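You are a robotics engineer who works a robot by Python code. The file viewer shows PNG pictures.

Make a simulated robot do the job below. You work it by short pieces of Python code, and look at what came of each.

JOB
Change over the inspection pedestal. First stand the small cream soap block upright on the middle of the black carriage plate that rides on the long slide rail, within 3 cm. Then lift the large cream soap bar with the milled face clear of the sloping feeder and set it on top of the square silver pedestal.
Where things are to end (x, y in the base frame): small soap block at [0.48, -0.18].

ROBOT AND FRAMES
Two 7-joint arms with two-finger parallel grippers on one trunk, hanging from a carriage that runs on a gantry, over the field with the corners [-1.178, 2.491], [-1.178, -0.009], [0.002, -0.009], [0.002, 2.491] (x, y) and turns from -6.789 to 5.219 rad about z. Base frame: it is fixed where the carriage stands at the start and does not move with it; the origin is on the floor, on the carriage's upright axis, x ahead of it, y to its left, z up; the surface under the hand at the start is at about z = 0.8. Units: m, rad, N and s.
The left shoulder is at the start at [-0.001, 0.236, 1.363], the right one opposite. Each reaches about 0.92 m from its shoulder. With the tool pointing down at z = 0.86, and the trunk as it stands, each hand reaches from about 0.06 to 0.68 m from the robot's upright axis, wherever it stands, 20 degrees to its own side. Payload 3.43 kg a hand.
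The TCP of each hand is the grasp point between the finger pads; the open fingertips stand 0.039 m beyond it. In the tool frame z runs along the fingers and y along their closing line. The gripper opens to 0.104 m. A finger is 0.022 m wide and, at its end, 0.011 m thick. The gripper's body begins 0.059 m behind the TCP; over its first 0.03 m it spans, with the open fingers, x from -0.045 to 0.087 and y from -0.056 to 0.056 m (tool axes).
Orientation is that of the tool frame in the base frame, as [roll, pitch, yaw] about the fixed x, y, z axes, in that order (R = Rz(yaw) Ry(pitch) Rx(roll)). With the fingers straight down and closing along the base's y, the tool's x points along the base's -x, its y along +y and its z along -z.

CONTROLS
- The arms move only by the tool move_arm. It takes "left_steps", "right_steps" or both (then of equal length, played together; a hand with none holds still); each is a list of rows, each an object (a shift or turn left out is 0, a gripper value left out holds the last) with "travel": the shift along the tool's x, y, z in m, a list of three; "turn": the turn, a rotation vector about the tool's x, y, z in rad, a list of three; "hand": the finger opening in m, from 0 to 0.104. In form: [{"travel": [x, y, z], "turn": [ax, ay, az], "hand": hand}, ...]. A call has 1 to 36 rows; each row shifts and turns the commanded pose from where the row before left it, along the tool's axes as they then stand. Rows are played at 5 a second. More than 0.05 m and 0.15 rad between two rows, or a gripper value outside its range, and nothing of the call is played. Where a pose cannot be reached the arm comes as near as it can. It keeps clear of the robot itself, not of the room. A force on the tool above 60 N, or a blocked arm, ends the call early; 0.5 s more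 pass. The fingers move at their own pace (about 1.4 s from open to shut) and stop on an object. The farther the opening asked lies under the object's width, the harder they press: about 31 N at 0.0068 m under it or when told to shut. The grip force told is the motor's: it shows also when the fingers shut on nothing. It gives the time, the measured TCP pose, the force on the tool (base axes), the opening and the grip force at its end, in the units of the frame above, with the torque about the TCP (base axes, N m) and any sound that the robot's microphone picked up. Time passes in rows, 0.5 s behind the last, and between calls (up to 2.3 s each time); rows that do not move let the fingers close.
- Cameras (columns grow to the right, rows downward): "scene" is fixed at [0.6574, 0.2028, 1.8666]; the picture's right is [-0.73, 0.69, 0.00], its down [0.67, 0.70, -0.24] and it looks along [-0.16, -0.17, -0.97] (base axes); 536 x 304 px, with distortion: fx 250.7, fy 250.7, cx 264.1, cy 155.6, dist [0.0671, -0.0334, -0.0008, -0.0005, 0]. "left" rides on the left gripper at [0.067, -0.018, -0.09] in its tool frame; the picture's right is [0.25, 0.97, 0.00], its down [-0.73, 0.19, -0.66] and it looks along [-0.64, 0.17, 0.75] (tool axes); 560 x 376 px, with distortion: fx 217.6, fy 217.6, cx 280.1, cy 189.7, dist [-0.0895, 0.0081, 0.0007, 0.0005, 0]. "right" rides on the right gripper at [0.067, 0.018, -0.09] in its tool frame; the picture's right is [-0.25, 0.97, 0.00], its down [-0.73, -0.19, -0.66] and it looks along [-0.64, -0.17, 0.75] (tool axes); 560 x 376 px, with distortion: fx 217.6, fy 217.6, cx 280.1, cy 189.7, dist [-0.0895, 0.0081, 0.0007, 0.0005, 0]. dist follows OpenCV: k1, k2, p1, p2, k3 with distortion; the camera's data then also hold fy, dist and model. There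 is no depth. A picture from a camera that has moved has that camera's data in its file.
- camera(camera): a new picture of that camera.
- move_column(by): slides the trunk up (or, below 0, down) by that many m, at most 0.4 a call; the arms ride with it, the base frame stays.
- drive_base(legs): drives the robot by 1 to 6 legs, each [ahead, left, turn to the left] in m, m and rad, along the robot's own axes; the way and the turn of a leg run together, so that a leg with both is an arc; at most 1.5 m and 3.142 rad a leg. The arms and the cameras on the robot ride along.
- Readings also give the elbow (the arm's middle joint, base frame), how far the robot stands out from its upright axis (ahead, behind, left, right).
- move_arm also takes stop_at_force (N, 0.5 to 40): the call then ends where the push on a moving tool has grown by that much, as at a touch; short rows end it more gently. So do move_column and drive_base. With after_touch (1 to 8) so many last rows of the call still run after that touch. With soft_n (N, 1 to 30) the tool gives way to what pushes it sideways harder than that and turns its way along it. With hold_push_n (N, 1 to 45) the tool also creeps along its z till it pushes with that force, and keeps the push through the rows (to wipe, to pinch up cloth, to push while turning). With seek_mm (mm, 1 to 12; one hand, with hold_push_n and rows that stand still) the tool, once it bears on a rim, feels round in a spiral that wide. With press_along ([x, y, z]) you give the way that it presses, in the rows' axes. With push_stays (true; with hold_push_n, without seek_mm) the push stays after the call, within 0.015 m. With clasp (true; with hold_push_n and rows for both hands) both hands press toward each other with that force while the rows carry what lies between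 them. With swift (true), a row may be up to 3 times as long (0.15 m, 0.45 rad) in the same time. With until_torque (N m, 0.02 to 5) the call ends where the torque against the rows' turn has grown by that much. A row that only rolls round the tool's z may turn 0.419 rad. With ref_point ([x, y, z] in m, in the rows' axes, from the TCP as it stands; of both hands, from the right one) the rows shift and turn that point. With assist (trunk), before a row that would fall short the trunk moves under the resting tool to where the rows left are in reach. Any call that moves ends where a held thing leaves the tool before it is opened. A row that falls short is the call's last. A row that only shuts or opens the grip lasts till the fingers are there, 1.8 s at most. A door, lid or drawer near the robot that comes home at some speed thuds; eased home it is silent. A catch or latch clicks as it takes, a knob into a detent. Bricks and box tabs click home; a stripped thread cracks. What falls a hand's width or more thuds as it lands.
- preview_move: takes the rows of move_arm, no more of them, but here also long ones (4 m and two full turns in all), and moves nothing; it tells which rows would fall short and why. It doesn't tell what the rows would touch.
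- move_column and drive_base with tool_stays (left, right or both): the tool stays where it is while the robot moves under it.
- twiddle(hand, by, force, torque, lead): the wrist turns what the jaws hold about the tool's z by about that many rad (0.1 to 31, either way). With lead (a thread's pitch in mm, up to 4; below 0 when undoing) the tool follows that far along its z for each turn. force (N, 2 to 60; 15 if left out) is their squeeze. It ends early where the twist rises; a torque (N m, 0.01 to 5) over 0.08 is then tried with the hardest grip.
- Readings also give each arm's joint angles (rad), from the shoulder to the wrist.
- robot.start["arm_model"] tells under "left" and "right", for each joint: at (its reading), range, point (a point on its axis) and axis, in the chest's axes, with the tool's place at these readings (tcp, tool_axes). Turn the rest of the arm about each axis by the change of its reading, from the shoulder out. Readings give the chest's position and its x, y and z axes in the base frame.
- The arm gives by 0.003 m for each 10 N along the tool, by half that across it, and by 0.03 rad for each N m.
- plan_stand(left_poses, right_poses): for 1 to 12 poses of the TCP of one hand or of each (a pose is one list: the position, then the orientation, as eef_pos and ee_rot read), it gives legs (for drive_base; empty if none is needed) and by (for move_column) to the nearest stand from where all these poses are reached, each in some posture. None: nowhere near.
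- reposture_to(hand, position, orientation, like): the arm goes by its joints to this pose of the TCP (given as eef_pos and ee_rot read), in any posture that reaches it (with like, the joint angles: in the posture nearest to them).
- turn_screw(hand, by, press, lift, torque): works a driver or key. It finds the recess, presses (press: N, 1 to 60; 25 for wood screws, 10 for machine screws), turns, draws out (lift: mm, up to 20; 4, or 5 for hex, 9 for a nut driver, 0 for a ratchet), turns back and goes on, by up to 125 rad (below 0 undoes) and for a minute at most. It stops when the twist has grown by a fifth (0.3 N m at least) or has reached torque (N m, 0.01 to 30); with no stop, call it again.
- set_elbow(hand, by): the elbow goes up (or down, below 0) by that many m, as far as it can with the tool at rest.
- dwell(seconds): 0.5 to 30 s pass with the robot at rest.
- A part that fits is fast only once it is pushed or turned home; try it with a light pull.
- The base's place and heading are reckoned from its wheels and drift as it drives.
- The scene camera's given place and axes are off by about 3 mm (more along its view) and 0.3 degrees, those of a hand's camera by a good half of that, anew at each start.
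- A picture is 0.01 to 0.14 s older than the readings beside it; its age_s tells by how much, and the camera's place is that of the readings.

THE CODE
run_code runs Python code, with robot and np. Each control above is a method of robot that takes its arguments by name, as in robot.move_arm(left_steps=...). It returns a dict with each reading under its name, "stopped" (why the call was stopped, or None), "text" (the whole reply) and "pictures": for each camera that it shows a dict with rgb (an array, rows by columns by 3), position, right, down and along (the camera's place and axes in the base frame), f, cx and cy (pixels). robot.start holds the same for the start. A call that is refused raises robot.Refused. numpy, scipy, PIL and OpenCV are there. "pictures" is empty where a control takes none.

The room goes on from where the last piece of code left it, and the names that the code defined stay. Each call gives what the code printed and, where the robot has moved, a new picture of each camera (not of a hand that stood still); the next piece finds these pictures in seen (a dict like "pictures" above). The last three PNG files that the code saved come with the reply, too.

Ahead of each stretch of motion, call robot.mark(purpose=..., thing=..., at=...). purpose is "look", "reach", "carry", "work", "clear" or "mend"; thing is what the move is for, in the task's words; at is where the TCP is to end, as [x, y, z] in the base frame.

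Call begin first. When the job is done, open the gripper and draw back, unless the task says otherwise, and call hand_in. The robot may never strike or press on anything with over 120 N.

Request:
begin()

```text
The code runs in /workdir/runs/start0.
time: 0.0
left_eef_pos: [0.5551, 0.3135, 1.173]
left_ee_rot: [-3.141, 0.0, -3.139]
left_force: [0.0, 0.3, -0.7]
left_moment: [-0.03, -0.02, 0.02]
left_gripper_width: 0.1038
left_finger_force: 0.1
left_joint angles: [0.14, 0.304, 1.246, 0.51, 1.848, 2.859, 1.709]
left_elbow: [0.2049, 0.2643, 1.2447]
right_eef_pos: [0.4997, -0.1767, 1.1618]
right_ee_rot: [3.14, 0.0, -3.141]
right_force: [0.0, -0.2, -1.0]
right_moment: [0.0, 0.02, 0.02]
right_gripper_width: 0.1043
right_finger_force: 0.1
right_joint angles: [-0.117, -0.056, 1.587, 0.529, 1.848, 2.859, 1.965]
right_elbow: [0.1547, -0.2151, 1.2313]
trunk travel left (down, up): [-0.376, 0.264]
robot x, y, heading: [-0.0041, 0.0005, -0.002]
stands out: [0.609, 0.094, 0.38, 0.315]
chest position: [-0.0015, 0.0004, 1.364]
chest axes: [[1.0, 0.0, 0.0], [0.0, 1.0, 0.0], [0.0, 0.0, 1.0]]
at 0 s; pictures: scene, right, left
```

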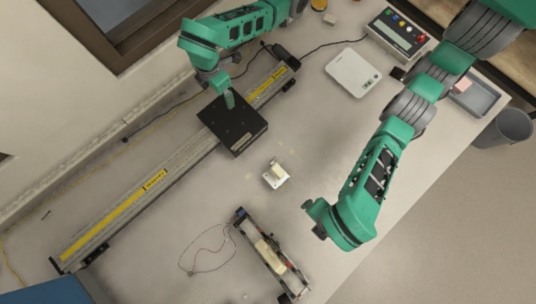

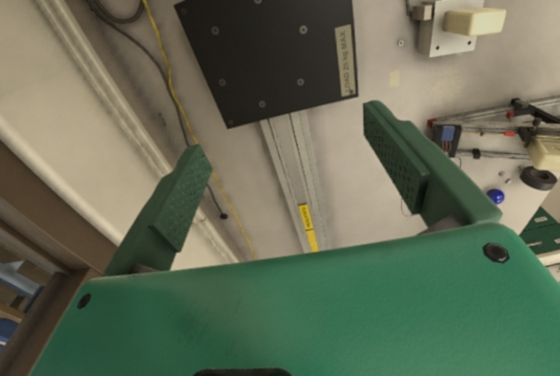

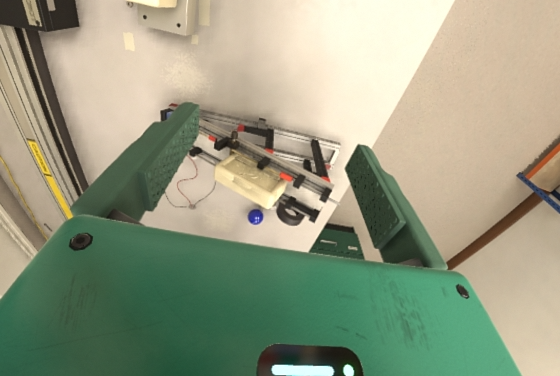

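```python
from PIL import Image
import cv2
S=robot.start
print(S.keys())
P=S['pictures']
for k,p in P.items():
    print(k,{a:b for a,b in p.items() if a!='rgb'})
def crop(p,x0,y0,x1,y1,s,name):
    im=Image.fromarray(np.asarray(p['rgb']).astype(np.uint8)).crop((x0,y0,x1,y1)).resize(((x1-x0)*s,(y1-y0)*s),Image.BICUBIC); im.save(name)
crop(P['scene'],170,80,350,304,5,'a.png')
crop(P['left'],140,90,360,250,5,'b.png')
crop(P['right'],380,0,560,220,5,'c.png')
print(S['arm_model'])
```

```text
dict_keys(['stopped', 'text', 'time', 'left_eef_pos', 'left_ee_rot', 'left_force', 'left_moment', 'left_gripper_width', 'left_finger_force', 'left_joint angles', 'left_elbow', 'right_eef_pos', 'right_ee_rot', 'right_force', 'right_moment', 'right_gripper_width', 'right_finger_force', 'right_joint angles', 'right_elbow', 'trunk travel left (down, up)', 'robot x, y, heading', 'stands out', 'chest position', 'chest axes', 'pictures', 'arm_model'])
scene {'position': array([0.6574, 0.2028, 1.8666]), 'right': array([-0.7255,  0.6882,  0.    ]), 'down': array([ 0.6687,  0.7049, -0.2366]), 'along': array([-0.1629, -0.1717, -0.9716]), 'f': 250.7, 'cx': 264.1, 'cy': 155.6, 'fy': 250.7, 'dist': array([ 0.0671, -0.0334, -0.0008, -0.0005,  0.    ]), 'model': 'radial', 'age_s': 0.075}
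right {'position': array([ 0.433 , -0.158 ,  1.2515]), 'right': array([ 2.517e-01,  9.678e-01, -2.000e-04]), 'down': array([ 0.7291, -0.1895,  0.6577]), 'along': array([ 0.6365, -0.1657, -0.7533]), 'f': 217.6, 'cx': 280.1, 'cy': 189.7, 'fy': 217.6, 'dist': array([-0.0895,  0.0081,  0.0007,  0.0005,  0.    ]), 'model': 'radial', 'age_s': 0.05}
left {'position': array([0.4878, 0.2978, 1.2616]), 'right': array([-0.2531,  0.9674, -0.0015]), 'down': array([0.7294, 0.1919, 0.6567]), 'along': array([ 0.6355,  0.1652, -0.7542]), 'f': 217.6, 'cx': 280.1, 'cy': 189.7, 'fy': 217.6, 'dist': array([-0.0895,  0.0081,  0.0007,  0.0005,  0.    ]), 'model': 'radial', 'age_s': 0.047}
{'left': {'at': [0.1398, 0.30439, 1.24599, 0.50929, 1.8483, 2.8585, 1.7085], 'range': [[-1.8675, 1.8675], [-1.15192, 2.16421], [-0.45379, 1.65806], [0.03491, 2.56563], [-2.86234, 2.86234], [-2.86234, 2.86234], [-3.00197, 3.00197]], 'point': [[0.0, 0.2359, 0.1028], [0.0, 0.2359, 0.0], [0.048, 0.2427, -0.1542], [0.2088, 0.2653, -0.12], [0.3316, 0.2826, -0.0965], [0.5555, 0.3141, 0.0238], [0.5555, 0.3141, -0.0462]], 'axis': [[0.0, 0.0, 1.0], [0.1394, -0.9902, 0.0], [0.1394, -0.9902, 0.0], [0.1394, -0.9902, 0.0], [-0.8742, -0.1231, -0.4697], [-0.8577, 0.1189, 0.5002], [0.0001, 0.0, 1.0]], 'slides': [False, False, False, False, False, False, False], 'tcp': [0.5555, 0.3141, -0.1907], 'tool_axes': [[-1.0, 0.0, 0.0001], [0.0, 1.0, 0.0], [-0.0001, 0.0, -1.0]]}, 'right': {'at': [-0.11746, -0.05533, 1.5872, 0.52866, 1.84743, 2.85902, 1.96507], 'range': [[-1.8675, 1.8675], [-1.15192, 2.16421], [-0.45379, 1.65806], [0.03491, 2.56563], [-2.86234, 2.86234], [-2.86234, 2.86234], [-3.00197, 3.00197]], 'point': [[0.0, -0.2359, 0.1028], [0.0, -0.2359, 0.0], [-0.0089, -0.237, -0.1614], [0.153, -0.2178, -0.1302], [0.2762, -0.2033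, -0.1067], [0.5006, -0.1768, 0.0137], [0.5006, -0.1768, -0.0563]], 'axis': [[0.0, 0.0, -1.0], [0.1173, -0.9931, 0.0], [0.1173, -0.9931, 0.0], [0.1173, -0.9931, 0.0], [0.8764, 0.1035, 0.4703], [0.7997, 0.3326, -0.4999], [0.0004, -0.0003, -1.0]], 'slides': [False, False, False, False, False, False, False], 'tcp': [0.5007, -0.1769, -0.2007], 'tool_axes': [[-1.0, -0.0001, -0.0004], [-0.0001, 1.0, -0.0003], [0.0004, -0.0003, -1.0]]}}
at 0 s; pictures: a.png, b.png, c.png
```

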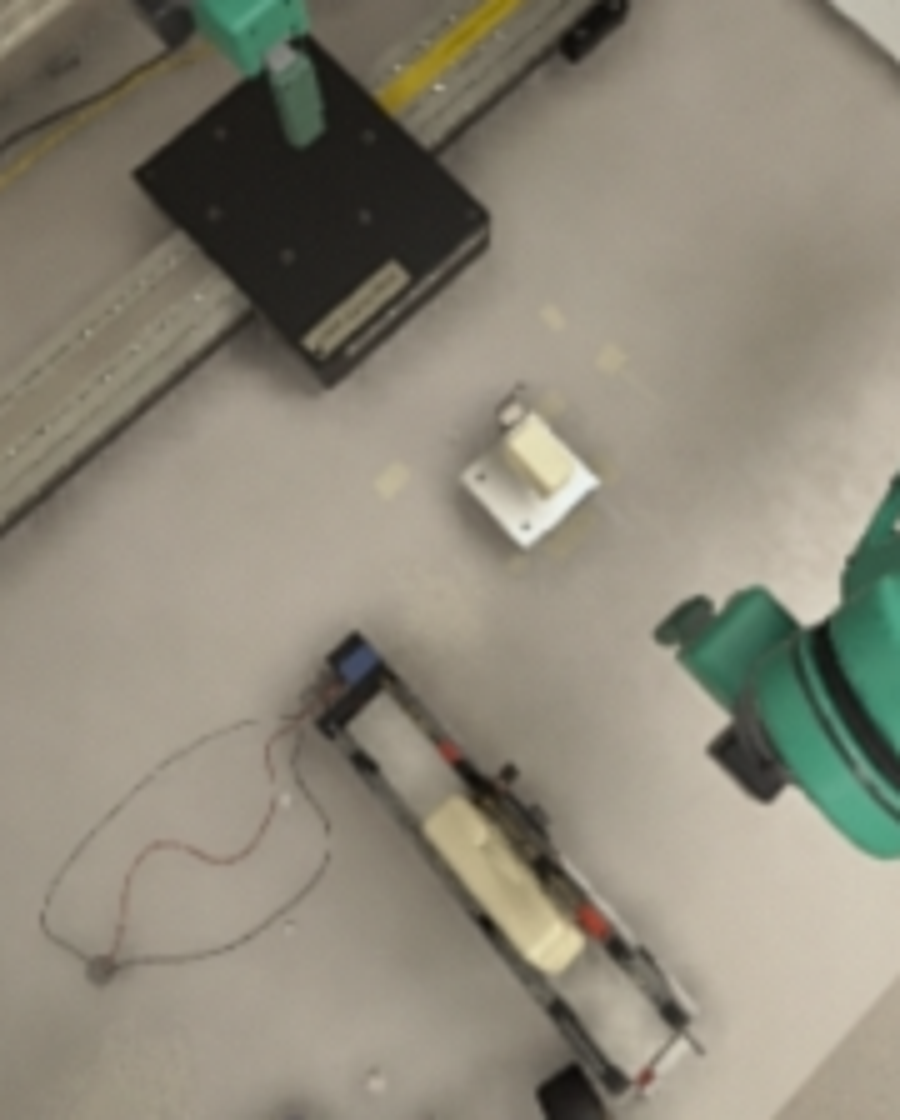

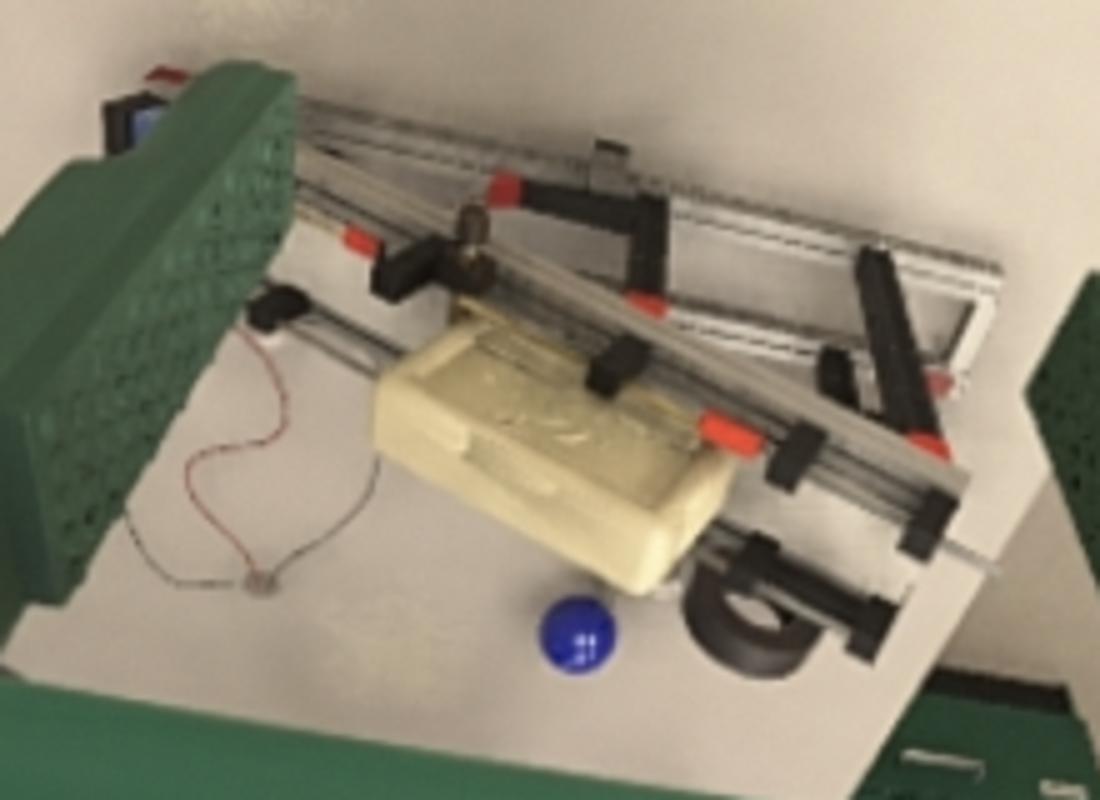

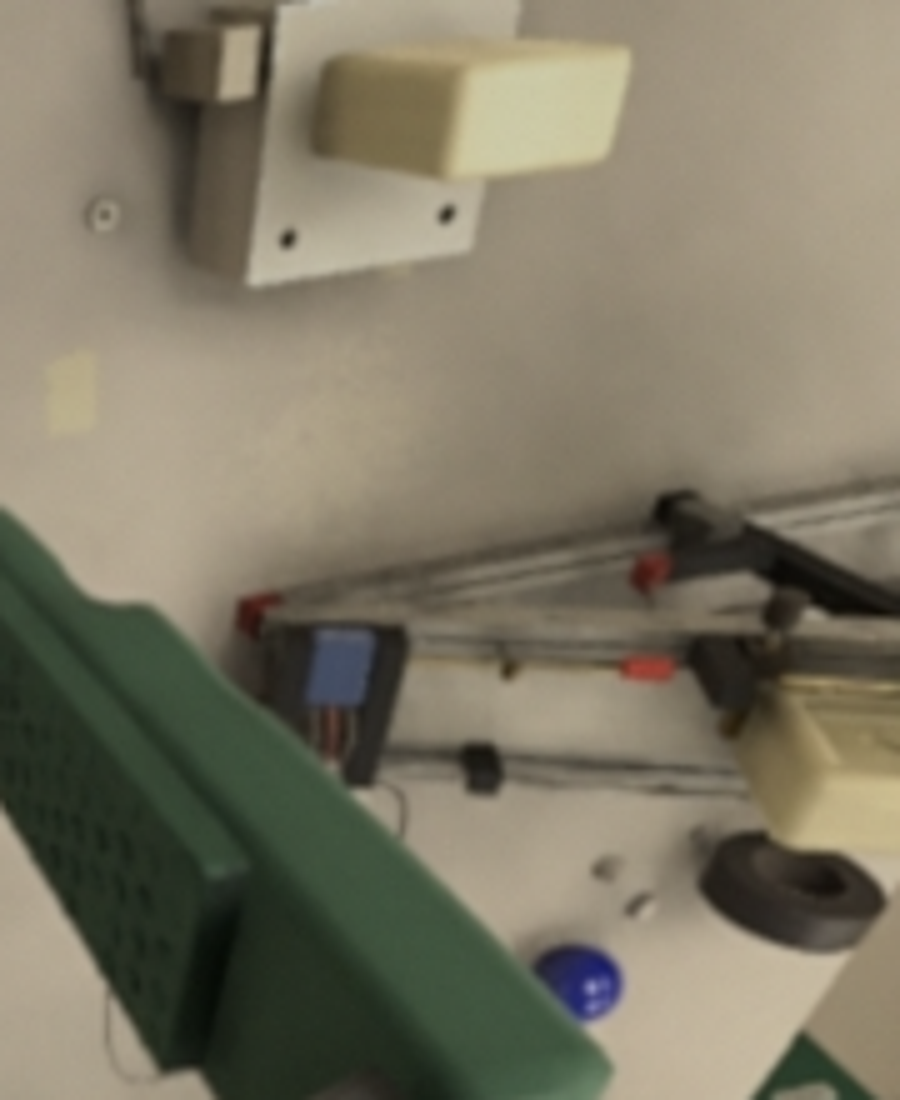

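```python
from PIL import ImageDraw
from scipy.spatial.transform import Rotation as Rot
def K(p): return np.array([[p['f'],0,p['cx']],[0,p.get('fy',p['f']),p['cy']],[0,0,1.]])
def Rc(p): return np.array([p['right'],p['down'],p['along']],float)
def ray(p,uv):
    n=cv2.undistortPointsIter(np.array([[uv]],float),K(p),np.array(p['dist'],float),None,None,(cv2.TERM_CRITERIA_COUNT|cv2.TERM_CRITERIA_EPS,100,1e-9))[0,0]
    d=Rc(p).T@np.array([n[0],n[1],1]); return np.array(p['position'],float),d/np.linalg.norm(d)
def onz(p,uv,z):
    o,d=ray(p,uv); return o+d*(z-o[2])/d[2]
def proj(p,X):
    X=np.atleast_2d(np.array(X,float)); c=(X-p['position'])@Rc(p).T
    return cv2.projectPoints(c,np.zeros(3),np.zeros(3),K(p),np.array(p['dist'],float))[0][:,0]
def tri(*obs):
    A=np.zeros((3,3));b=np.zeros(3)
    for p,uv in obs:
        o,d=ray(p,uv);M=np.eye(3)-np.outer(d,d);A+=M;b+=M@o
    X=np.linalg.solve(A,b)
    return X.round(4),[(proj(p,X)[0]-uv).round(1) for p,uv in obs]
def zoom(p,x0,y0,x1,y1,s,name,pts=None,lines=None,step=10):
    a=np.asarray(p['rgb']).astype(np.uint8)
    im=Image.fromarray(a).crop((x0,y0,x1,y1)).resize(((x1-x0)*s,(y1-y0)*s),Image.BICUBIC)
    d=ImageDraw.Draw(im)
    f=lambda u,v:((u-x0+.5)*s,(v-y0+.5)*s)
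    for u in range(-(-x0//step)*step,x1,step):
        d.line([f(u,y0-.5),(f(u,0)[0],8)],fill=(255,0,0)); d.text((f(u,0)[0]+2,8),str(u),fill=(255,0,0))
    for v in range(-(-y0//step)*step,y1,step):
        d.line([(0,f(0,v)[1]),(8,f(0,v)[1])],fill=(255,0,0)); d.text((10,f(0,v)[1]-5),str(v),fill=(255,0,0))
        for u in range(-(-x0//step)*step,x1,step):
            x,y=f(u,v); d.rectangle([x-.5,y-.5,x+.5,y+.5],fill=(255,0,0))
    if pts is not None:
        for u,v in proj(p,pts):
            x,y=f(u,v); d.ellipse([x-3,y-3,x+3,y+3],outline=(0,80,255))
    if lines is not None:
        for a_,b_ in lines:
            q=proj(p,np.linspace(a_,b_,8)); d.line([f(*t) for t in q],fill=(0,80,255))
    im.save(name)
def avg(cam,n=6):
    ps=[robot.camera(camera=cam)['pictures'][cam] for _ in range(n)]
    q=dict(ps[-1]); q['rgb']=np.mean([np.asarray(p['rgb'],float) for p in ps],0).round().astype(np.uint8); return q
s0=avg('scene');l0=avg('left');r0=avg('right')
zoom(s0,250,150,300,200,18,'a.png',step=5)
zoom(r0,400,0,520,70,9,'b.png')
zoom(l0,110,0,230,60,9,'c.png')
```

```text
at 0 s; pictures: a.png, b.png, c.png
```

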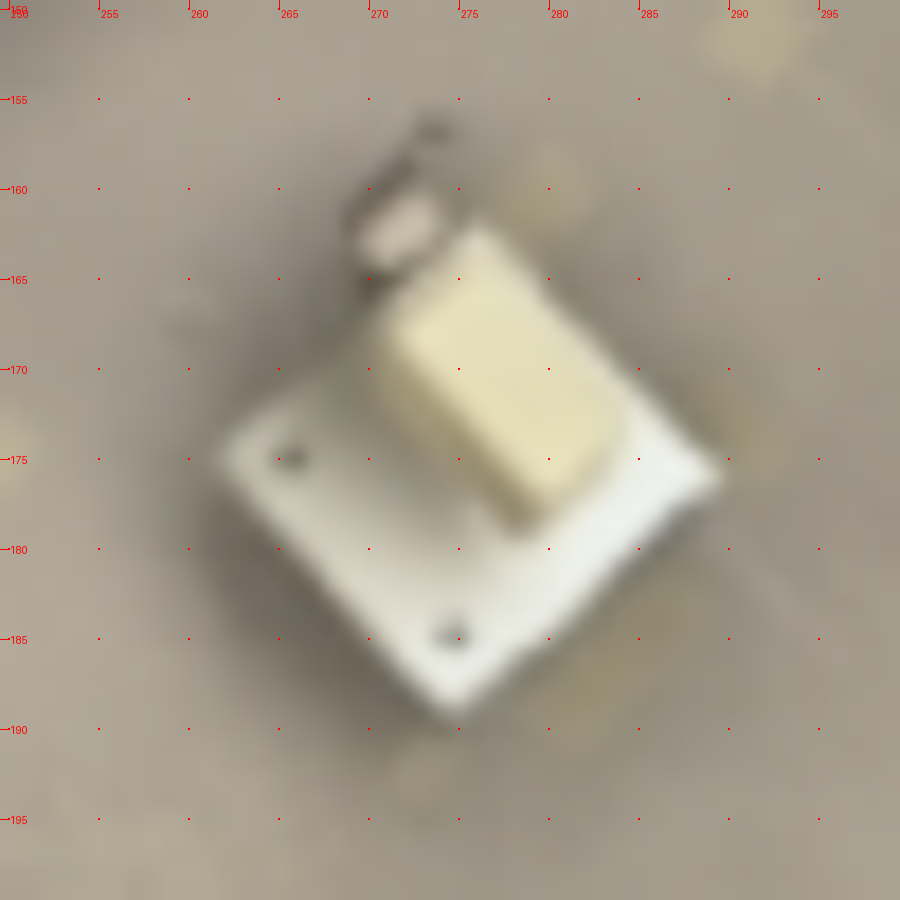

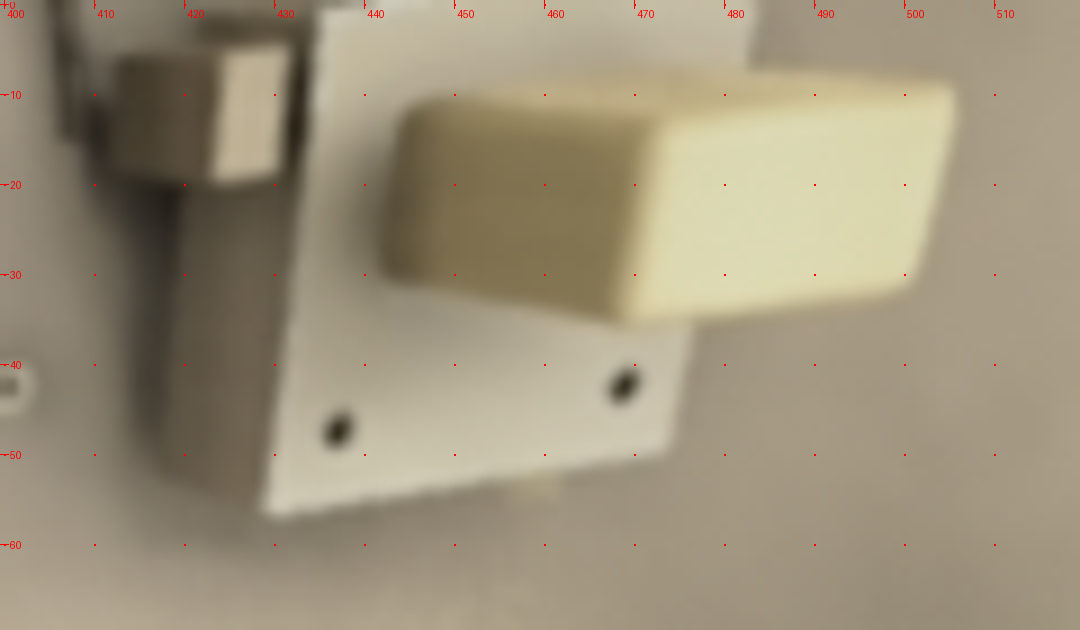

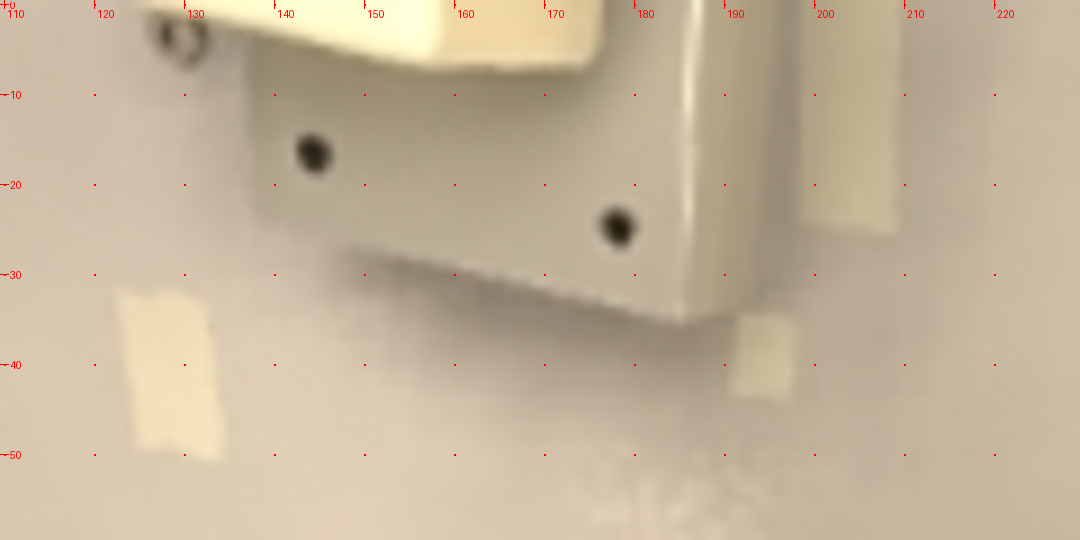

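```python
print('hole1',tri((s0,(265.7,175)),(r0,(437,47.3)),(l0,(144.3,16.5))))
print('hole2',tri((s0,(274.6,184.8)),(r0,(468.8,42.3)),(l0,(178.1,24.7))))
print('c1',tri((s0,(261.3,175)),(r0,(428.5,57)),(l0,(137.5,24.5))))
print('c2',tri((s0,(274.6,189.5)),(r0,(473.7,49.7)),(l0,(185.5,35.3))))
print('tape',tri((r0,(394.5,78.5)),(l0,(128.5,41))))
print('washer',tri((r0,(400.5,42.5)),(l0,(129.7,3.7))))
for n,a,b in [('t1',(271,168),(468.5,35.5)),('t2',(280,178),(501,32)),('t3',(285,173.3),(506,8.8)),('t4',(276,163.3),(472,12.5))]:
    print(n,tri((s0,a),(r0,b)))
zoom(s0,190,80,280,170,11,'a.png',step=5)
zoom(r0,165,0,365,140,6,'b.png')
zoom(s0,225,200,320,304,11,'c.png',step=5)
```

```text
hole1 (array([0.5375, 0.0865, 0.845 ]), [array([ 0.1, -0.1]), array([-0.3,  1.2]), array([ 0.2, -1. ])])
hole2 (array([0.5388, 0.1416, 0.846 ]), [array([0.3, 0. ]), array([-0.6,  1.5]), array([-0.1, -1.1])])
c1 (array([0.5509, 0.0739, 0.8441]), [array([ 0., -0.]), array([-0.2,  1.2]), array([ 0.2, -1.3])])
c2 (array([0.5522, 0.1544, 0.8452]), [array([ 0.1, -0.1]), array([-0.3,  1.1]), array([ 0.2, -0.9])])
tape (array([0.5888, 0.0326, 0.8042]), [array([-0. ,  0.6]), array([ 0.1, -0.7])])
washer (array([0.5265, 0.041 , 0.8052]), [array([-0.1,  1. ]), array([ 0.1, -1.1])])
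t1 (array([0.5112, 0.0891, 0.9141]), [array([ 0.3, -0.1]), array([-0.5,  0.9])])
t2 (array([0.5135, 0.1404, 0.9122]), [array([ 0.1, -0.1]), array([-0.3,  0.4])])
t3 (array([0.4857, 0.1408, 0.9109]), [array([ 0.3, -0.2]), array([-0.7,  1.2])])
t4 (array([0.4836, 0.0891, 0.9134]), [array([ 0.4, -0.2]), array([-0.8,  1.4])])
at 0 s; pictures: a.png, b.png, c.png
```

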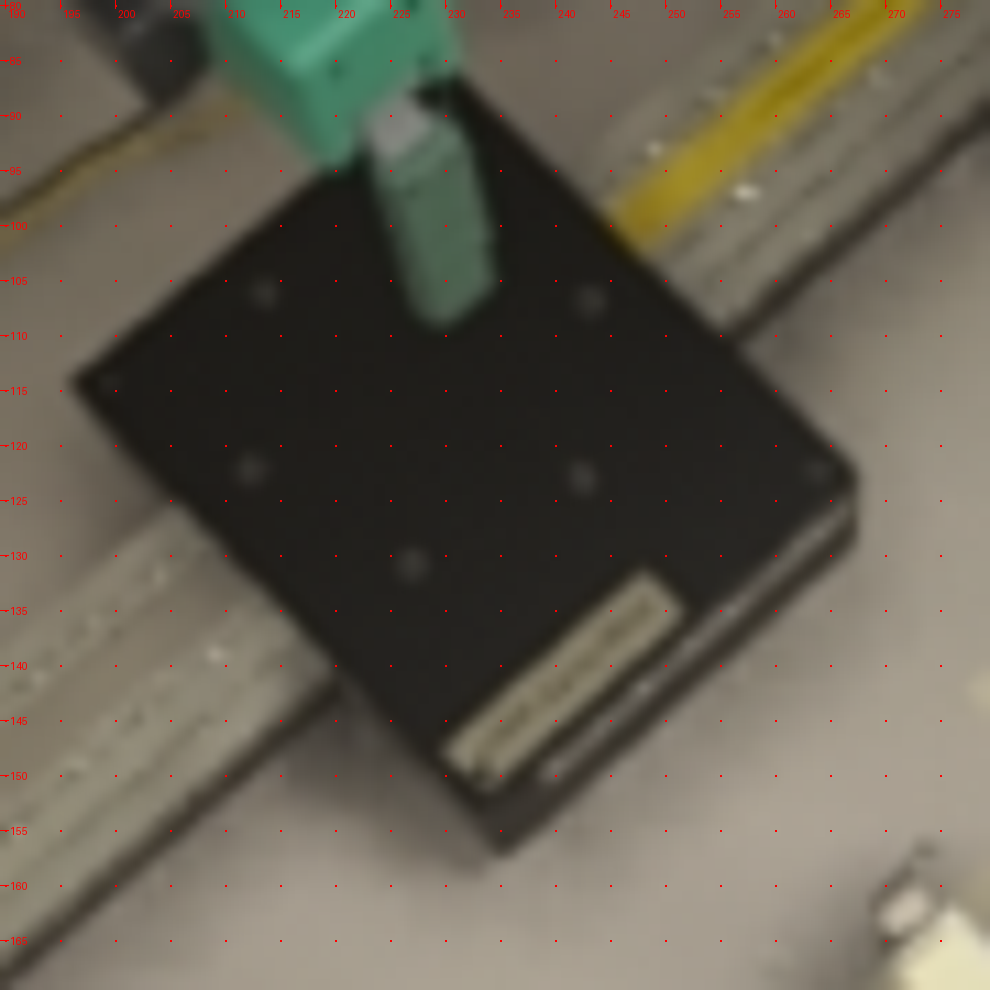

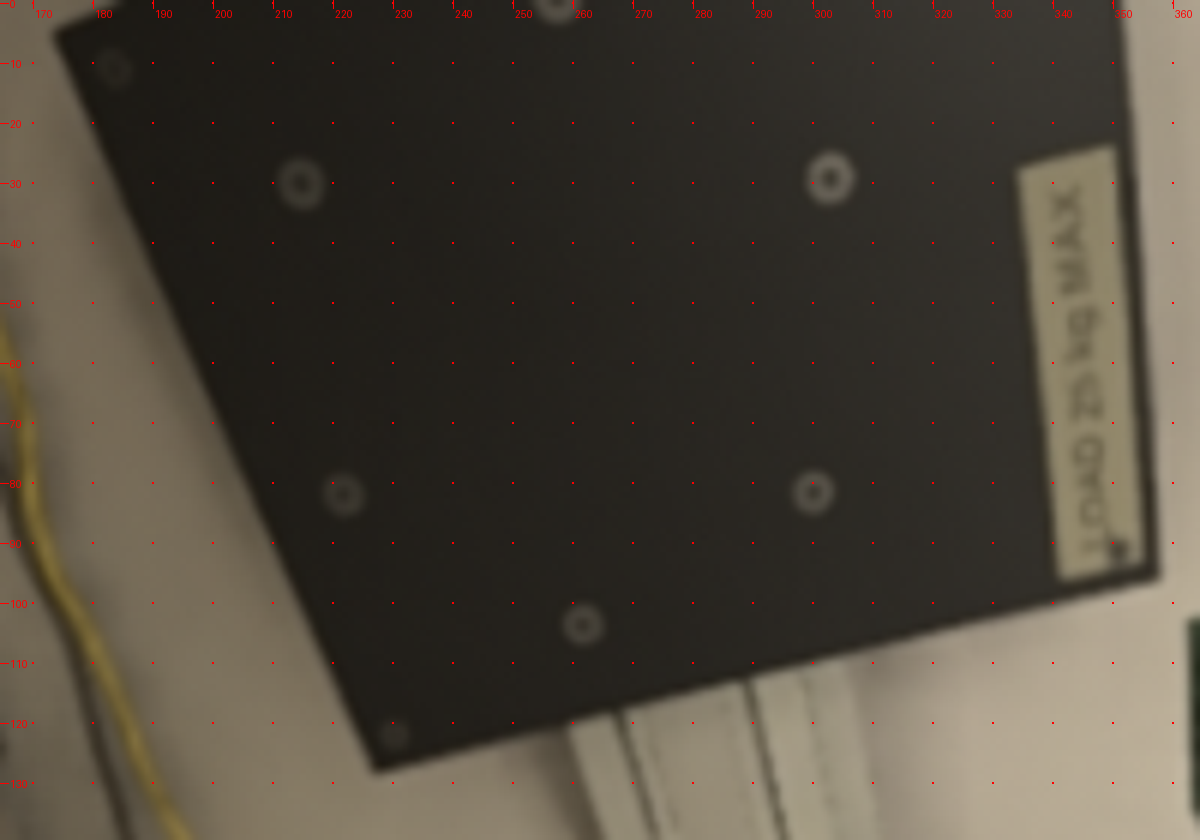

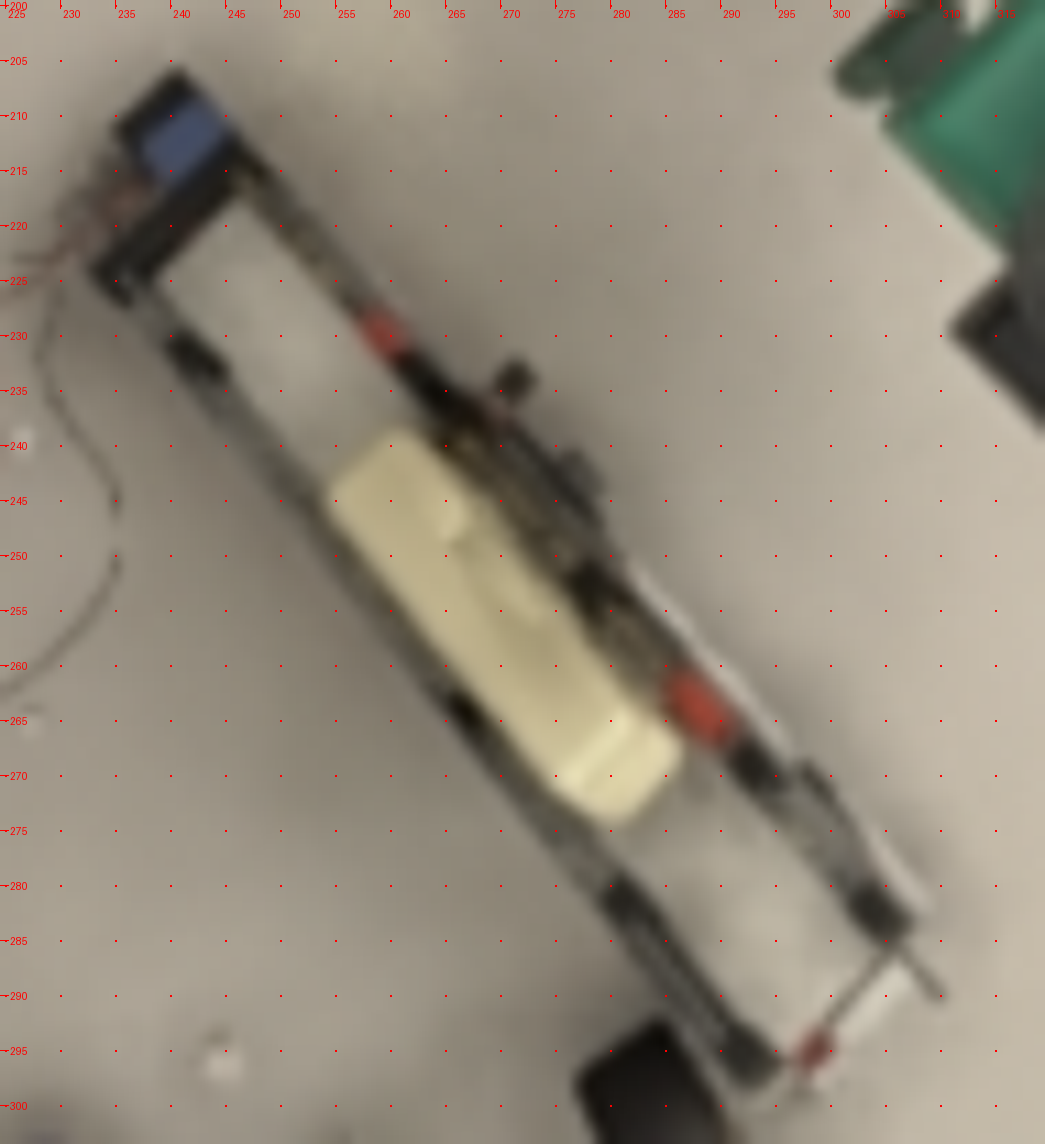

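```python
for n,a,b in [('s1',(213.5,106.2),(214.5,30)),('s1b',(213.5,106.2),(221.7,81.8)),('s2',(212.3,122.1),(261.6,103.5)),('s3',(227,130.8),(300,81.4)),('s4',(242.4,122.8),(302.8,29.2)),('s5',(243.2,106.8),(257.3,-1)),('c',(195.7,114.2),(226.8,128.5)),('c2',(233.5,152.5),(358,96))]:
    print(n,tri((s0,a),(r0,b)))
zoom(l0,180,115,340,225,7,'a.png')
zoom(r0,480,90,560,190,11,'b.png')
```

```text
s1 (array([ 0.4563, -0.2987,  0.7868]), [array([ 7.6, -0.8]), array([-3.7, 20.2])])
s1b (array([ 0.4992, -0.2731,  0.8816]), [array([0.2, 0.1]), array([-0.4,  0.4])])
s2 (array([ 0.5496, -0.2215,  0.8841]), [array([0.3, 0.1]), array([-0.4,  0.5])])
s3 (array([ 0.5307, -0.1514,  0.8849]), [array([0.2, 0. ]), array([-0.3,  0.5])])
s4 (array([ 0.4614, -0.1331,  0.8872]), [array([ 0.2, -0.1]), array([-0.3,  0.7])])
s5 (array([ 0.4111, -0.1837,  0.8874]), [array([ 0.1, -0. ]), array([-0.1,  0.5])])
c (array([ 0.5771, -0.2968,  0.8817]), [array([0.1, 0. ]), array([-0.2,  0.2])])
c2 (array([ 0.5737, -0.0632,  0.8902]), [array([ 0.1, -0. ]), array([-0.2,  0.3])])
at 0 s; pictures: a.png, b.png
```

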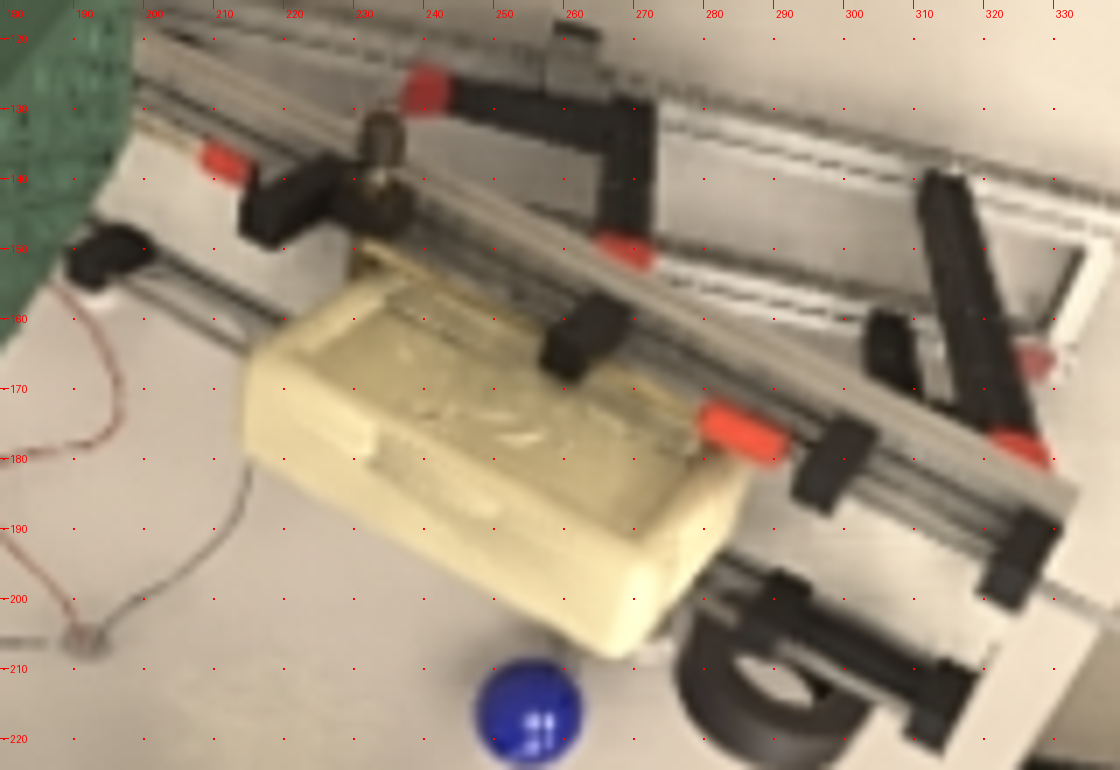

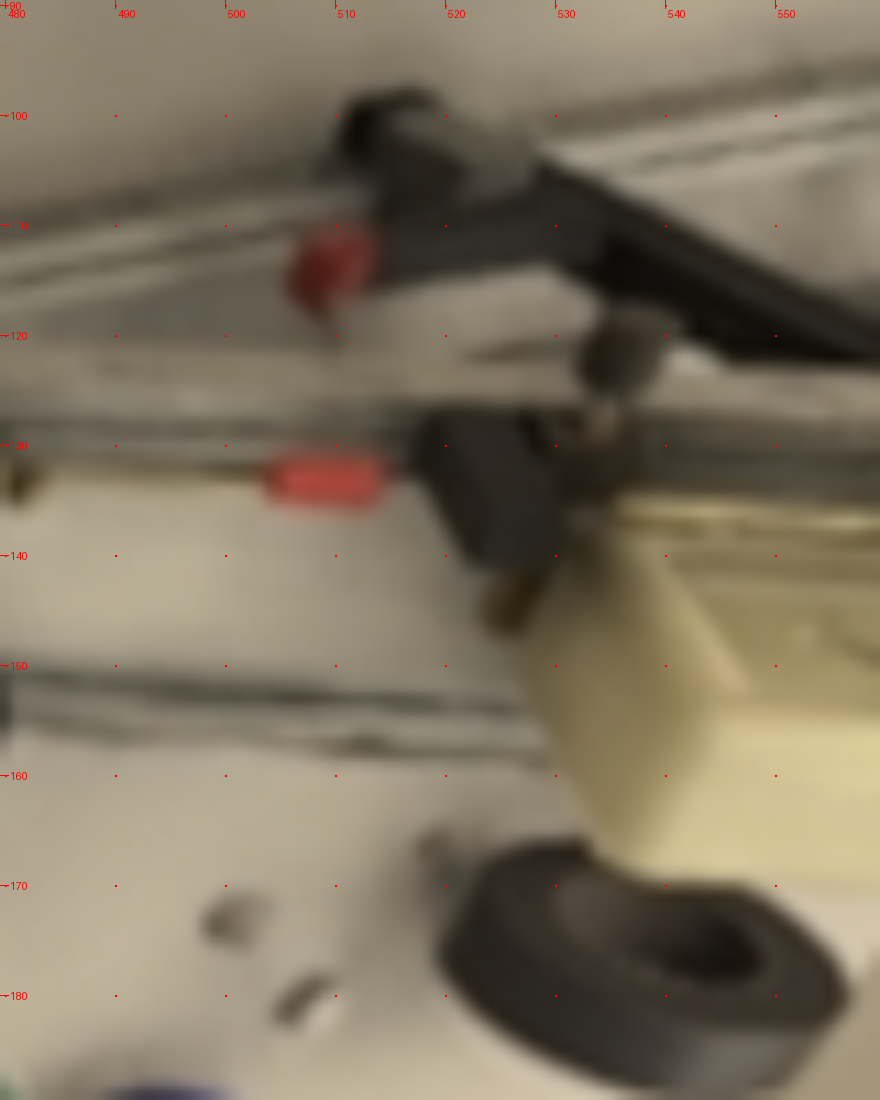

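```python
print('near low',tri((s0,(260.5,238.5)),(l0,(215.5,166)),(r0,(544,156))))
print('far low',tri((s0,(254,244.5)),(l0,(214.5,178)),(r0,(536,169))))
print('near hi',tri((s0,(281.5,264.5)),(l0,(271,194))))
print('far hi',tri((s0,(275.5,271)),(l0,(267,208))))
print('near hi bottom',tri((s0,(287,268)),(l0,(287,181))))
print('red1',tri((s0,(259.2,229.8)),(l0,(211.3,137.8)),(r0,(509,133.2))))
print('red2',tri((s0,(288,263.7)),(l0,(285.5,176.2))))
print('knob',tri((s0,(271.3,234)),(l0,(234,134)),(r0,(536,121.5))))
print('clip mid',tri((s0,(278,252.5)),(l0,(260,166))))
print('clip 3',tri((s0,(293,269)),(l0,(296,185))))
print('clip 4',tri((s0,(304.5,282.5)),(l0,(322.5,199))))
print('clip 1',tri((s0,(263,234)),(l0,(217,146)),(r0,(526,138))))
print('ball',tri((l0,(255,216.2)),(r0,(495.5,196))))
for uv in [(195.7,114.2),(233.5,152.5),(267.7,122.5),(230.5,86)]: print(onz(s0,uv,.886))
for uv in [(261.3,175),(274.6,189.5),(290,176),(276,161.5)]: print(onz(s0,uv,.845))
```

```text
near low (array([0.7135, 0.2462, 0.9672]), [array([ 0.4, -0.3]), array([0.2, 0.4]), array([-0.8,  0.4])])
far low (array([0.7424, 0.2454, 0.9657]), [array([ 0.5, -0.2]), array([-0.1,  1. ]), array([-1. , -0.1])])
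near hi (array([0.7174, 0.3444, 1.0043]), [array([-0.4, -0.5]), array([1.2, 0.3])])
far hi (array([0.7436, 0.3438, 1.0108]), [array([-0.4, -0.5]), array([1.1, 0.3])])
near hi bottom (array([0.7144, 0.3709, 0.9661]), [array([-0.4, -0.4]), array([1. , 0.2])])
red1 (array([0.7   , 0.2236, 0.9031]), [array([ 0.4, -0.4]), array([0.6, 0.2]), array([-0.7,  1. ])])
red2 (array([0.7026, 0.3641, 0.9693]), [array([-0.2, -0.3]), array([0.6, 0.2])])
knob (array([0.678 , 0.264 , 0.9114]), [array([ 0.3, -0.4]), array([0.5, 0.3]), array([-0.7,  0.7])])
clip mid (array([0.7032, 0.319 , 0.9548]), [array([-0.2, -0.2]), array([0.5, 0.2])])
clip 3 (array([0.7011, 0.3818, 0.989 ]), [array([-0.4, -0.4]), array([1.1, 0.2])])
clip 4 (array([0.7019, 0.4272, 1.0094]), [array([-1. , -0.7]), array([2.1, 0.3])])
clip 1 (array([0.6997, 0.2407, 0.9265]), [array([-0.2, -0.7]), array([1.4, 0.2]), array([-0.1,  0.6])])
ball (array([0.9655, 0.3465, 0.834 ]), [array([ 0.1, -0.1]), array([0. , 0.1])])
[ 0.57753872 -0.29515392  0.886     ]
[ 0.57367789 -0.06474963  0.886     ]
[ 0.38475598 -0.06284443  0.886     ]
[ 0.38614582 -0.29235486  0.886     ]
[0.5510324  0.07395543 0.845     ]
[0.55262599 0.15426977 0.845     ]
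[0.46828901 0.1581102  0.845     ]
[0.46754503 0.07478588 0.845     ]
at 0 s; pictures: none, as the robot has not moved
```

```python
print('sensor',tri((s0,(271.7,162.3)),(r0,(427.5,12))))
last=S
def pose(h,r=None):
    r=r or last
    return np.array(r[h+'_eef_pos'],float),Rot.from_euler('xyz',r[h+'_ee_rot'])
DOWN=Rot.from_matrix(np.array([[-1,0,0],[0,1,0],[0,0,-1.]]).T)
def bez(ctrl,n=400):
    ctrl=np.array(ctrl,float); t=np.linspace(0,1,n)[:,None,None]; c=np.repeat(ctrl[None],n,0)
    while c.shape[1]>1: c=(1-t)*c[:,:-1]+t*c[:,1:]
    return c[:,0]
def ease(n):
    t=np.linspace(0,1,n+1); return 0.7*(1-np.cos(np.pi*t))/2+0.3*t
def along(curve,s):
    L=np.r_[0,np.cumsum(np.linalg.norm(np.diff(curve,axis=0),axis=1))]
    return np.stack([np.interp(s*L[-1],L,curve[:,i]) for i in range(3)],1)
def to_rows(ps,Rs,hs=None):
    rows=[]
    for i in range(1,len(ps)):
        r={'travel':Rs[i-1].inv().apply(ps[i]-ps[i-1]).tolist(),'turn':(Rs[i-1].inv()*Rs[i]).as_rotvec().tolist()}
        if hs is not None and hs[i] is not None: r['hand']=float(hs[i])
        rows.append(r)
    return rows
def path(h,ctrl,R1,n,hand=None,rwin=(0,1),start=None):
    p0,R0=start or pose(h); s=ease(n); ps=along(bez([p0]+list(ctrl)),s)
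    rv=(R0.inv()*R1).as_rotvec(); u=np.clip((s-rwin[0])/(rwin[1]-rwin[0]),0,1)
    Rs=[R0*Rot.from_rotvec(rv*x) for x in u]
    hs=None
    if hand is not None: hs=[None]*(n+1); hs[max(1,n//2)]=hand
    rows=to_rows(ps,Rs,hs)
    print('max step',max(np.linalg.norm(r['travel']) for r in rows).round(4),max(np.linalg.norm(r['turn']) for r in rows).round(3))
    return rows
def show(r,h):
    print({k:r[k] for k in ['stopped','time',h+'_eef_pos',h+'_ee_rot',h+'_force',h+'_moment',h+'_gripper_width',h+'_finger_force',h+'_joint angles',h+'_elbow','chest position']})
B=np.array([0.4985,0.115,0.905])
RB=Rot.from_euler('z',-0.04)*DOWN
rows=path('right',[[0.4985,0.10,1.10],[0.4985,0.115,0.985]],RB,12,hand=0.085)
print(robot.preview_move(right_steps=rows+[{'travel':[0,0,.08]},{'travel':[0,0,-.09]},{'travel':[0.007,-.295,0]},{'travel':[0,0,.05]}])['text'])
a=np.radians(25)
RG=Rot.from_matrix(np.array([[0,np.cos(a),np.sin(a)],[1,0,0],[0,np.sin(a),-np.cos(a)]]).T)
RP=Rot.from_matrix(np.array([[0,1,0],[1,0,0],[0,0,-1.]]).T)
G=np.array([0.729,0.295,0.987]); up=-RG.as_matrix()[:,2]
pl=lambda p,R:list(map(float,p))+R.as_euler('xyz').tolist()
print(robot.plan_stand(left_poses=[pl(G+up*.1,RG),pl(G,RG),pl([.51,.115,.915],RP),pl([.51,.115,1.03],RP)]))
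```

```text
sensor (array([0.4814, 0.0653, 0.8437]), [array([ 0.3, -0.1]), array([-0.4,  1. ])])
max step 0.0415 0.005
right hand would fall short: row 13, 14 (row 13: joint 7 at its end (1 is at the shoulder); short by 0.051 m and 0.0 rad; another posture of the arm reaches the last pose; with assist the robot looks for a place from which the rows are in reach)
{'stopped': None, 'text': 'legs: [[0.0, 0.0, -1.047]]\nby: 0.0', 'legs': [[0.0, 0.0, -1.047]], 'by': 0.0, 'pictures': {}}
at 0 s; pictures: scene
```

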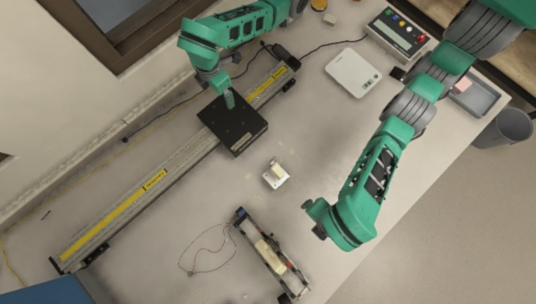

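```python
from scipy.optimize import least_squares
AM=S['arm_model']
def fk(h,q,allp=False):
    m=AM[h];R=np.eye(3);t=np.zeros(3);pts=[]
    for i in range(7):
        p=np.array(m['point'][i]);pts.append(R@p+t)
        Ri=Rot.from_rotvec(np.array(m['axis'][i])*(q[i]-m['at'][i])).as_matrix()
        t=t+R@(p-Ri@p);R=R@Ri
    P_=R@np.array(m['tcp'])+t;Rt=R@np.array(m['tool_axes']).T
    return (P_,Rt,pts) if allp else (P_,Rt)
def ik(h,p,R,q0,chest=(-0.0015,0.0004,1.364),yaw=0,w=0.01):
    Cz=Rot.from_euler('z',yaw);pc=Cz.inv().apply(np.array(p)-chest);Rm=(Cz.inv()*R).as_matrix()
    rg=np.array(AM[h]['range']);q0=np.clip(q0,rg[:,0]+1e-4,rg[:,1]-1e-4)
    def f(q):
        a,b=fk(h,q);return np.r_[(a-pc)*3,Rot.from_matrix(b@Rm.T).as_rotvec(),w*(q-q0)]
    s=least_squares(f,q0,bounds=(rg[:,0],rg[:,1]));e=f(s.x)
    return s.x,np.linalg.norm(e[:3])/3,np.linalg.norm(e[3:6])
def sim(h,wps,q0,chest=(-0.0015,0.0004,1.364),yaw=0,n=6):
    q=np.array(q0);a,b=fk(h,q);Cz=Rot.from_euler('z',yaw);p0=Cz.apply(a)+chest;R0=Cz*Rot.from_matrix(b)
    for p,R in wps:
        rv=(R0.inv()*R).as_rotvec();me=0;mr=0
        for s in np.linspace(0,1,n+1)[1:]:
            q,e,er=ik(h,p0+(np.array(p)-p0)*s,R0*Rot.from_rotvec(rv*s),q,chest,yaw);me=max(me,e);mr=max(mr,er)
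        print(np.round(p,3),q.round(2),round(me,4),round(mr,3));p0,R0=np.array(p),R
    return q
for yw in [0,90,-90]:
    print('right yaw',yw);R=Rot.from_euler('z',np.radians(yw)-.04)*DOWN
    sim('right',[([.4985,.115,.985],R),(B,R),([.4985,.115,1.0],R),([.48,-.18,.99],R),([.48,-.18,.945],R),([.48,-.18,1.08],R)],S['right_joint angles'])
    rows=path('right',[[0.4985,0.10,1.10],[0.4985,0.115,.985]],R,18)
    d=lambda v:{'travel':R.inv().apply(v).tolist()}
    print(robot.preview_move(right_steps=rows+[d([0,0,-.08]),d([0,0,.09]),d([-.018,-.295,0]),d([0,0,-.05])])['text'])
for yw in [0,-90]:
    print('left yaw',yw);R=Rot.from_euler('z',np.radians(yw)-.04)*DOWN
    sim('left',[([.4985,.115,.985],R),(B,R),([.4985,.115,1.0],R),([.48,-.18,.99],R),([.48,-.18,.945],R)],S['left_joint angles'])
```

```text
right yaw 0
[0.498 0.115 0.985] [-0.61  0.53  0.41  0.84  2.35  2.22  3.  ] 0.0001 0.0
[0.498 0.115 0.905] [-0.59  0.76 -0.23  1.16  2.43  2.11  3.  ] 0.0196 0.055
[0.498 0.115 1.   ] [-0.61  0.8  -0.19  1.26  2.25  2.38  2.9 ] 0.0142 0.039
[ 0.48 -0.18  0.99] [-0.11  0.33 -0.05  1.77  1.9   2.8   2.06] 0.0 0.0
[ 0.48  -0.18   0.945] [-0.11  0.32 -0.12  1.74  2.14  2.52  2.3 ] 0.0 0.0
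[ 0.48 -0.18  1.08] [-0.11 -0.14  1.15  1.05  1.84  2.86  2.  ] 0.0001 0.0
max step 0.0278 0.003
right hand would fall short: row 19, 20 (row 19: joint 7 at its end (1 is at the shoulder); short by 0.051 m and 0.0 rad; another posture of the arm reaches the last pose; with assist the robot looks for a place from which the rows are in reach)
right yaw 90
[0.498 0.115 0.985] [-0.61  0.43  0.82  0.42  2.45  2.05  1.53] 0.0 0.0
[0.498 0.115 0.905] [-0.61  0.49  0.61  0.4   2.57  1.82  1.65] 0.0 0.0
[0.498 0.115 1.   ] [-0.61  0.42  0.85  0.42  2.43  2.09  1.51] 0.0 0.0
[ 0.48 -0.18  0.99] [-0.11 -0.31  1.36  0.74  2.34  2.23  0.93] 0.0 0.0
[ 0.48  -0.18   0.945] [-0.11 -0.3   1.25  0.75  2.42  2.11  1.01] 0.0 0.0
[ 0.48 -0.18  1.08] [-0.11 -0.3   1.59  0.63  2.17  2.48  0.75] 0.0 0.0
max step 0.0278 0.119
every row is in reach
right yaw -90
[0.498 0.115 0.985] [-0.39  0.72 -0.23  1.51  1.74  2.86  3.  ] 0.1653 0.801
[0.498 0.115 0.905] [-0.35  0.65 -0.23  1.48  1.8   2.86  3.  ] 0.1887 0.806
[0.498 0.115 1.   ] [-0.39  0.73 -0.23  1.51  1.73  2.86  3.  ] 0.1833 0.804
[ 0.48 -0.18  0.99] [ 0.05  0.4  -0.23  1.89  1.81  2.86  3.  ] 0.1509 0.736
[ 0.48  -0.18   0.945] [ 0.07  0.38 -0.23  1.84  1.83  2.86  3.  ] 0.0937 0.386
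[ 0.48 -0.18  1.08] [ 0.05 -0.18  1.17  1.08  1.81  2.86  3.  ] 0.0906 0.383
max step 0.0278 0.125
right hand would fall short: row 9, 10, 11, 12, 13, 14, 15, 16, 17, 18, 19, 20, 21, 22 (row 9: joint 6, 7 at its end (1 is at the shoulder); short by 0.011 m and 0.052 rad; another posture of the arm reaches the last pose; with assist the robot looks for a place from which the rows are in reach)
left yaw 0
[0.498 0.115 0.985] [-0.24  0.02  0.78  1.1   2.21  2.43  2.41] 0.0 0.0
[0.498 0.115 0.905] [-0.24  0.05  0.6   1.08  2.4   2.15  2.59] 0.0 0.0
[0.498 0.115 1.   ] [-0.24  0.01  0.82  1.08  2.18  2.47  2.37] 0.0 0.0
[ 0.48 -0.18  0.99] [-0.71  0.89 -0.19  1.08  2.34  2.24  3.  ] 0.0036 0.008
[ 0.48  -0.18   0.945] [-0.7   0.86 -0.23  1.09  2.4   2.16  3.  ] 0.0194 0.048
left yaw -90
[0.498 0.115 0.985] [-0.24 -0.11  1.14  0.78  2.33  2.26  0.95] 0.0 0.0
[0.498 0.115 0.905] [-0.24 -0.08  0.95  0.77  2.47  2.02  1.1 ] 0.0 0.0
[0.498 0.115 1.   ] [-0.24 -0.12  1.17  0.77  2.3   2.3   0.93] 0.0 0.0
[ 0.48 -0.18  0.99] [-0.71  0.62  0.59  0.45  2.46  2.03  1.56] 0.0 0.0
[ 0.48  -0.18   0.945] [-0.71  0.65  0.48  0.43  2.53  1.9   1.63] 0.0 0.0
at 0 s; pictures: scene
```

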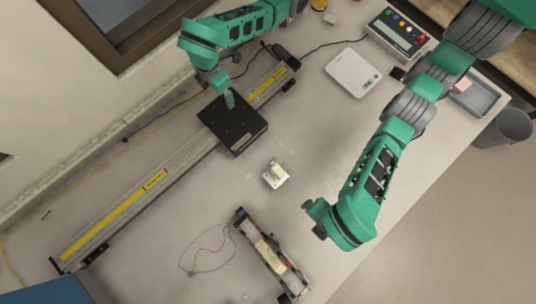

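```python
RB=Rot.from_euler('z',np.pi/2-.04)*DOWN
robot.mark(purpose='reach',thing='small cream soap block',at=B.tolist())
rows=path('right',[[0.4985,0.105,1.09],[0.4985,0.115,.985]],RB,16,hand=0.068)
last=robot.move_arm(right_steps=rows);show(last,'right')
r1=avg('right',4)
blk=[[.5112,.0891,.912],[.5135,.1404,.912],[.4857,.1408,.912],[.4836,.0891,.912]]
zoom(r1,180,30,400,220,5,'a.png',pts=blk)
```

```text
max step 0.0311 0.133
{'stopped': None, 'time': 3.7, 'right_eef_pos': [0.4999, 0.115, 0.9846], 'right_ee_rot': [3.14, -0.001, -1.613], 'right_force': [0.1, -0.2, -1.1], 'right_moment': [0.0, -0.03, -0.03], 'right_gripper_width': 0.068, 'right_finger_force': 0.1, 'right_joint angles': [-0.613, 0.429, 0.827, 0.41, 2.45, 2.053, 1.534], 'right_elbow': [0.1886, -0.1017, 1.2002], 'chest position': [-0.0015, 0.0004, 1.3637]}
at 4 s; pictures: scene, right, a.png
```

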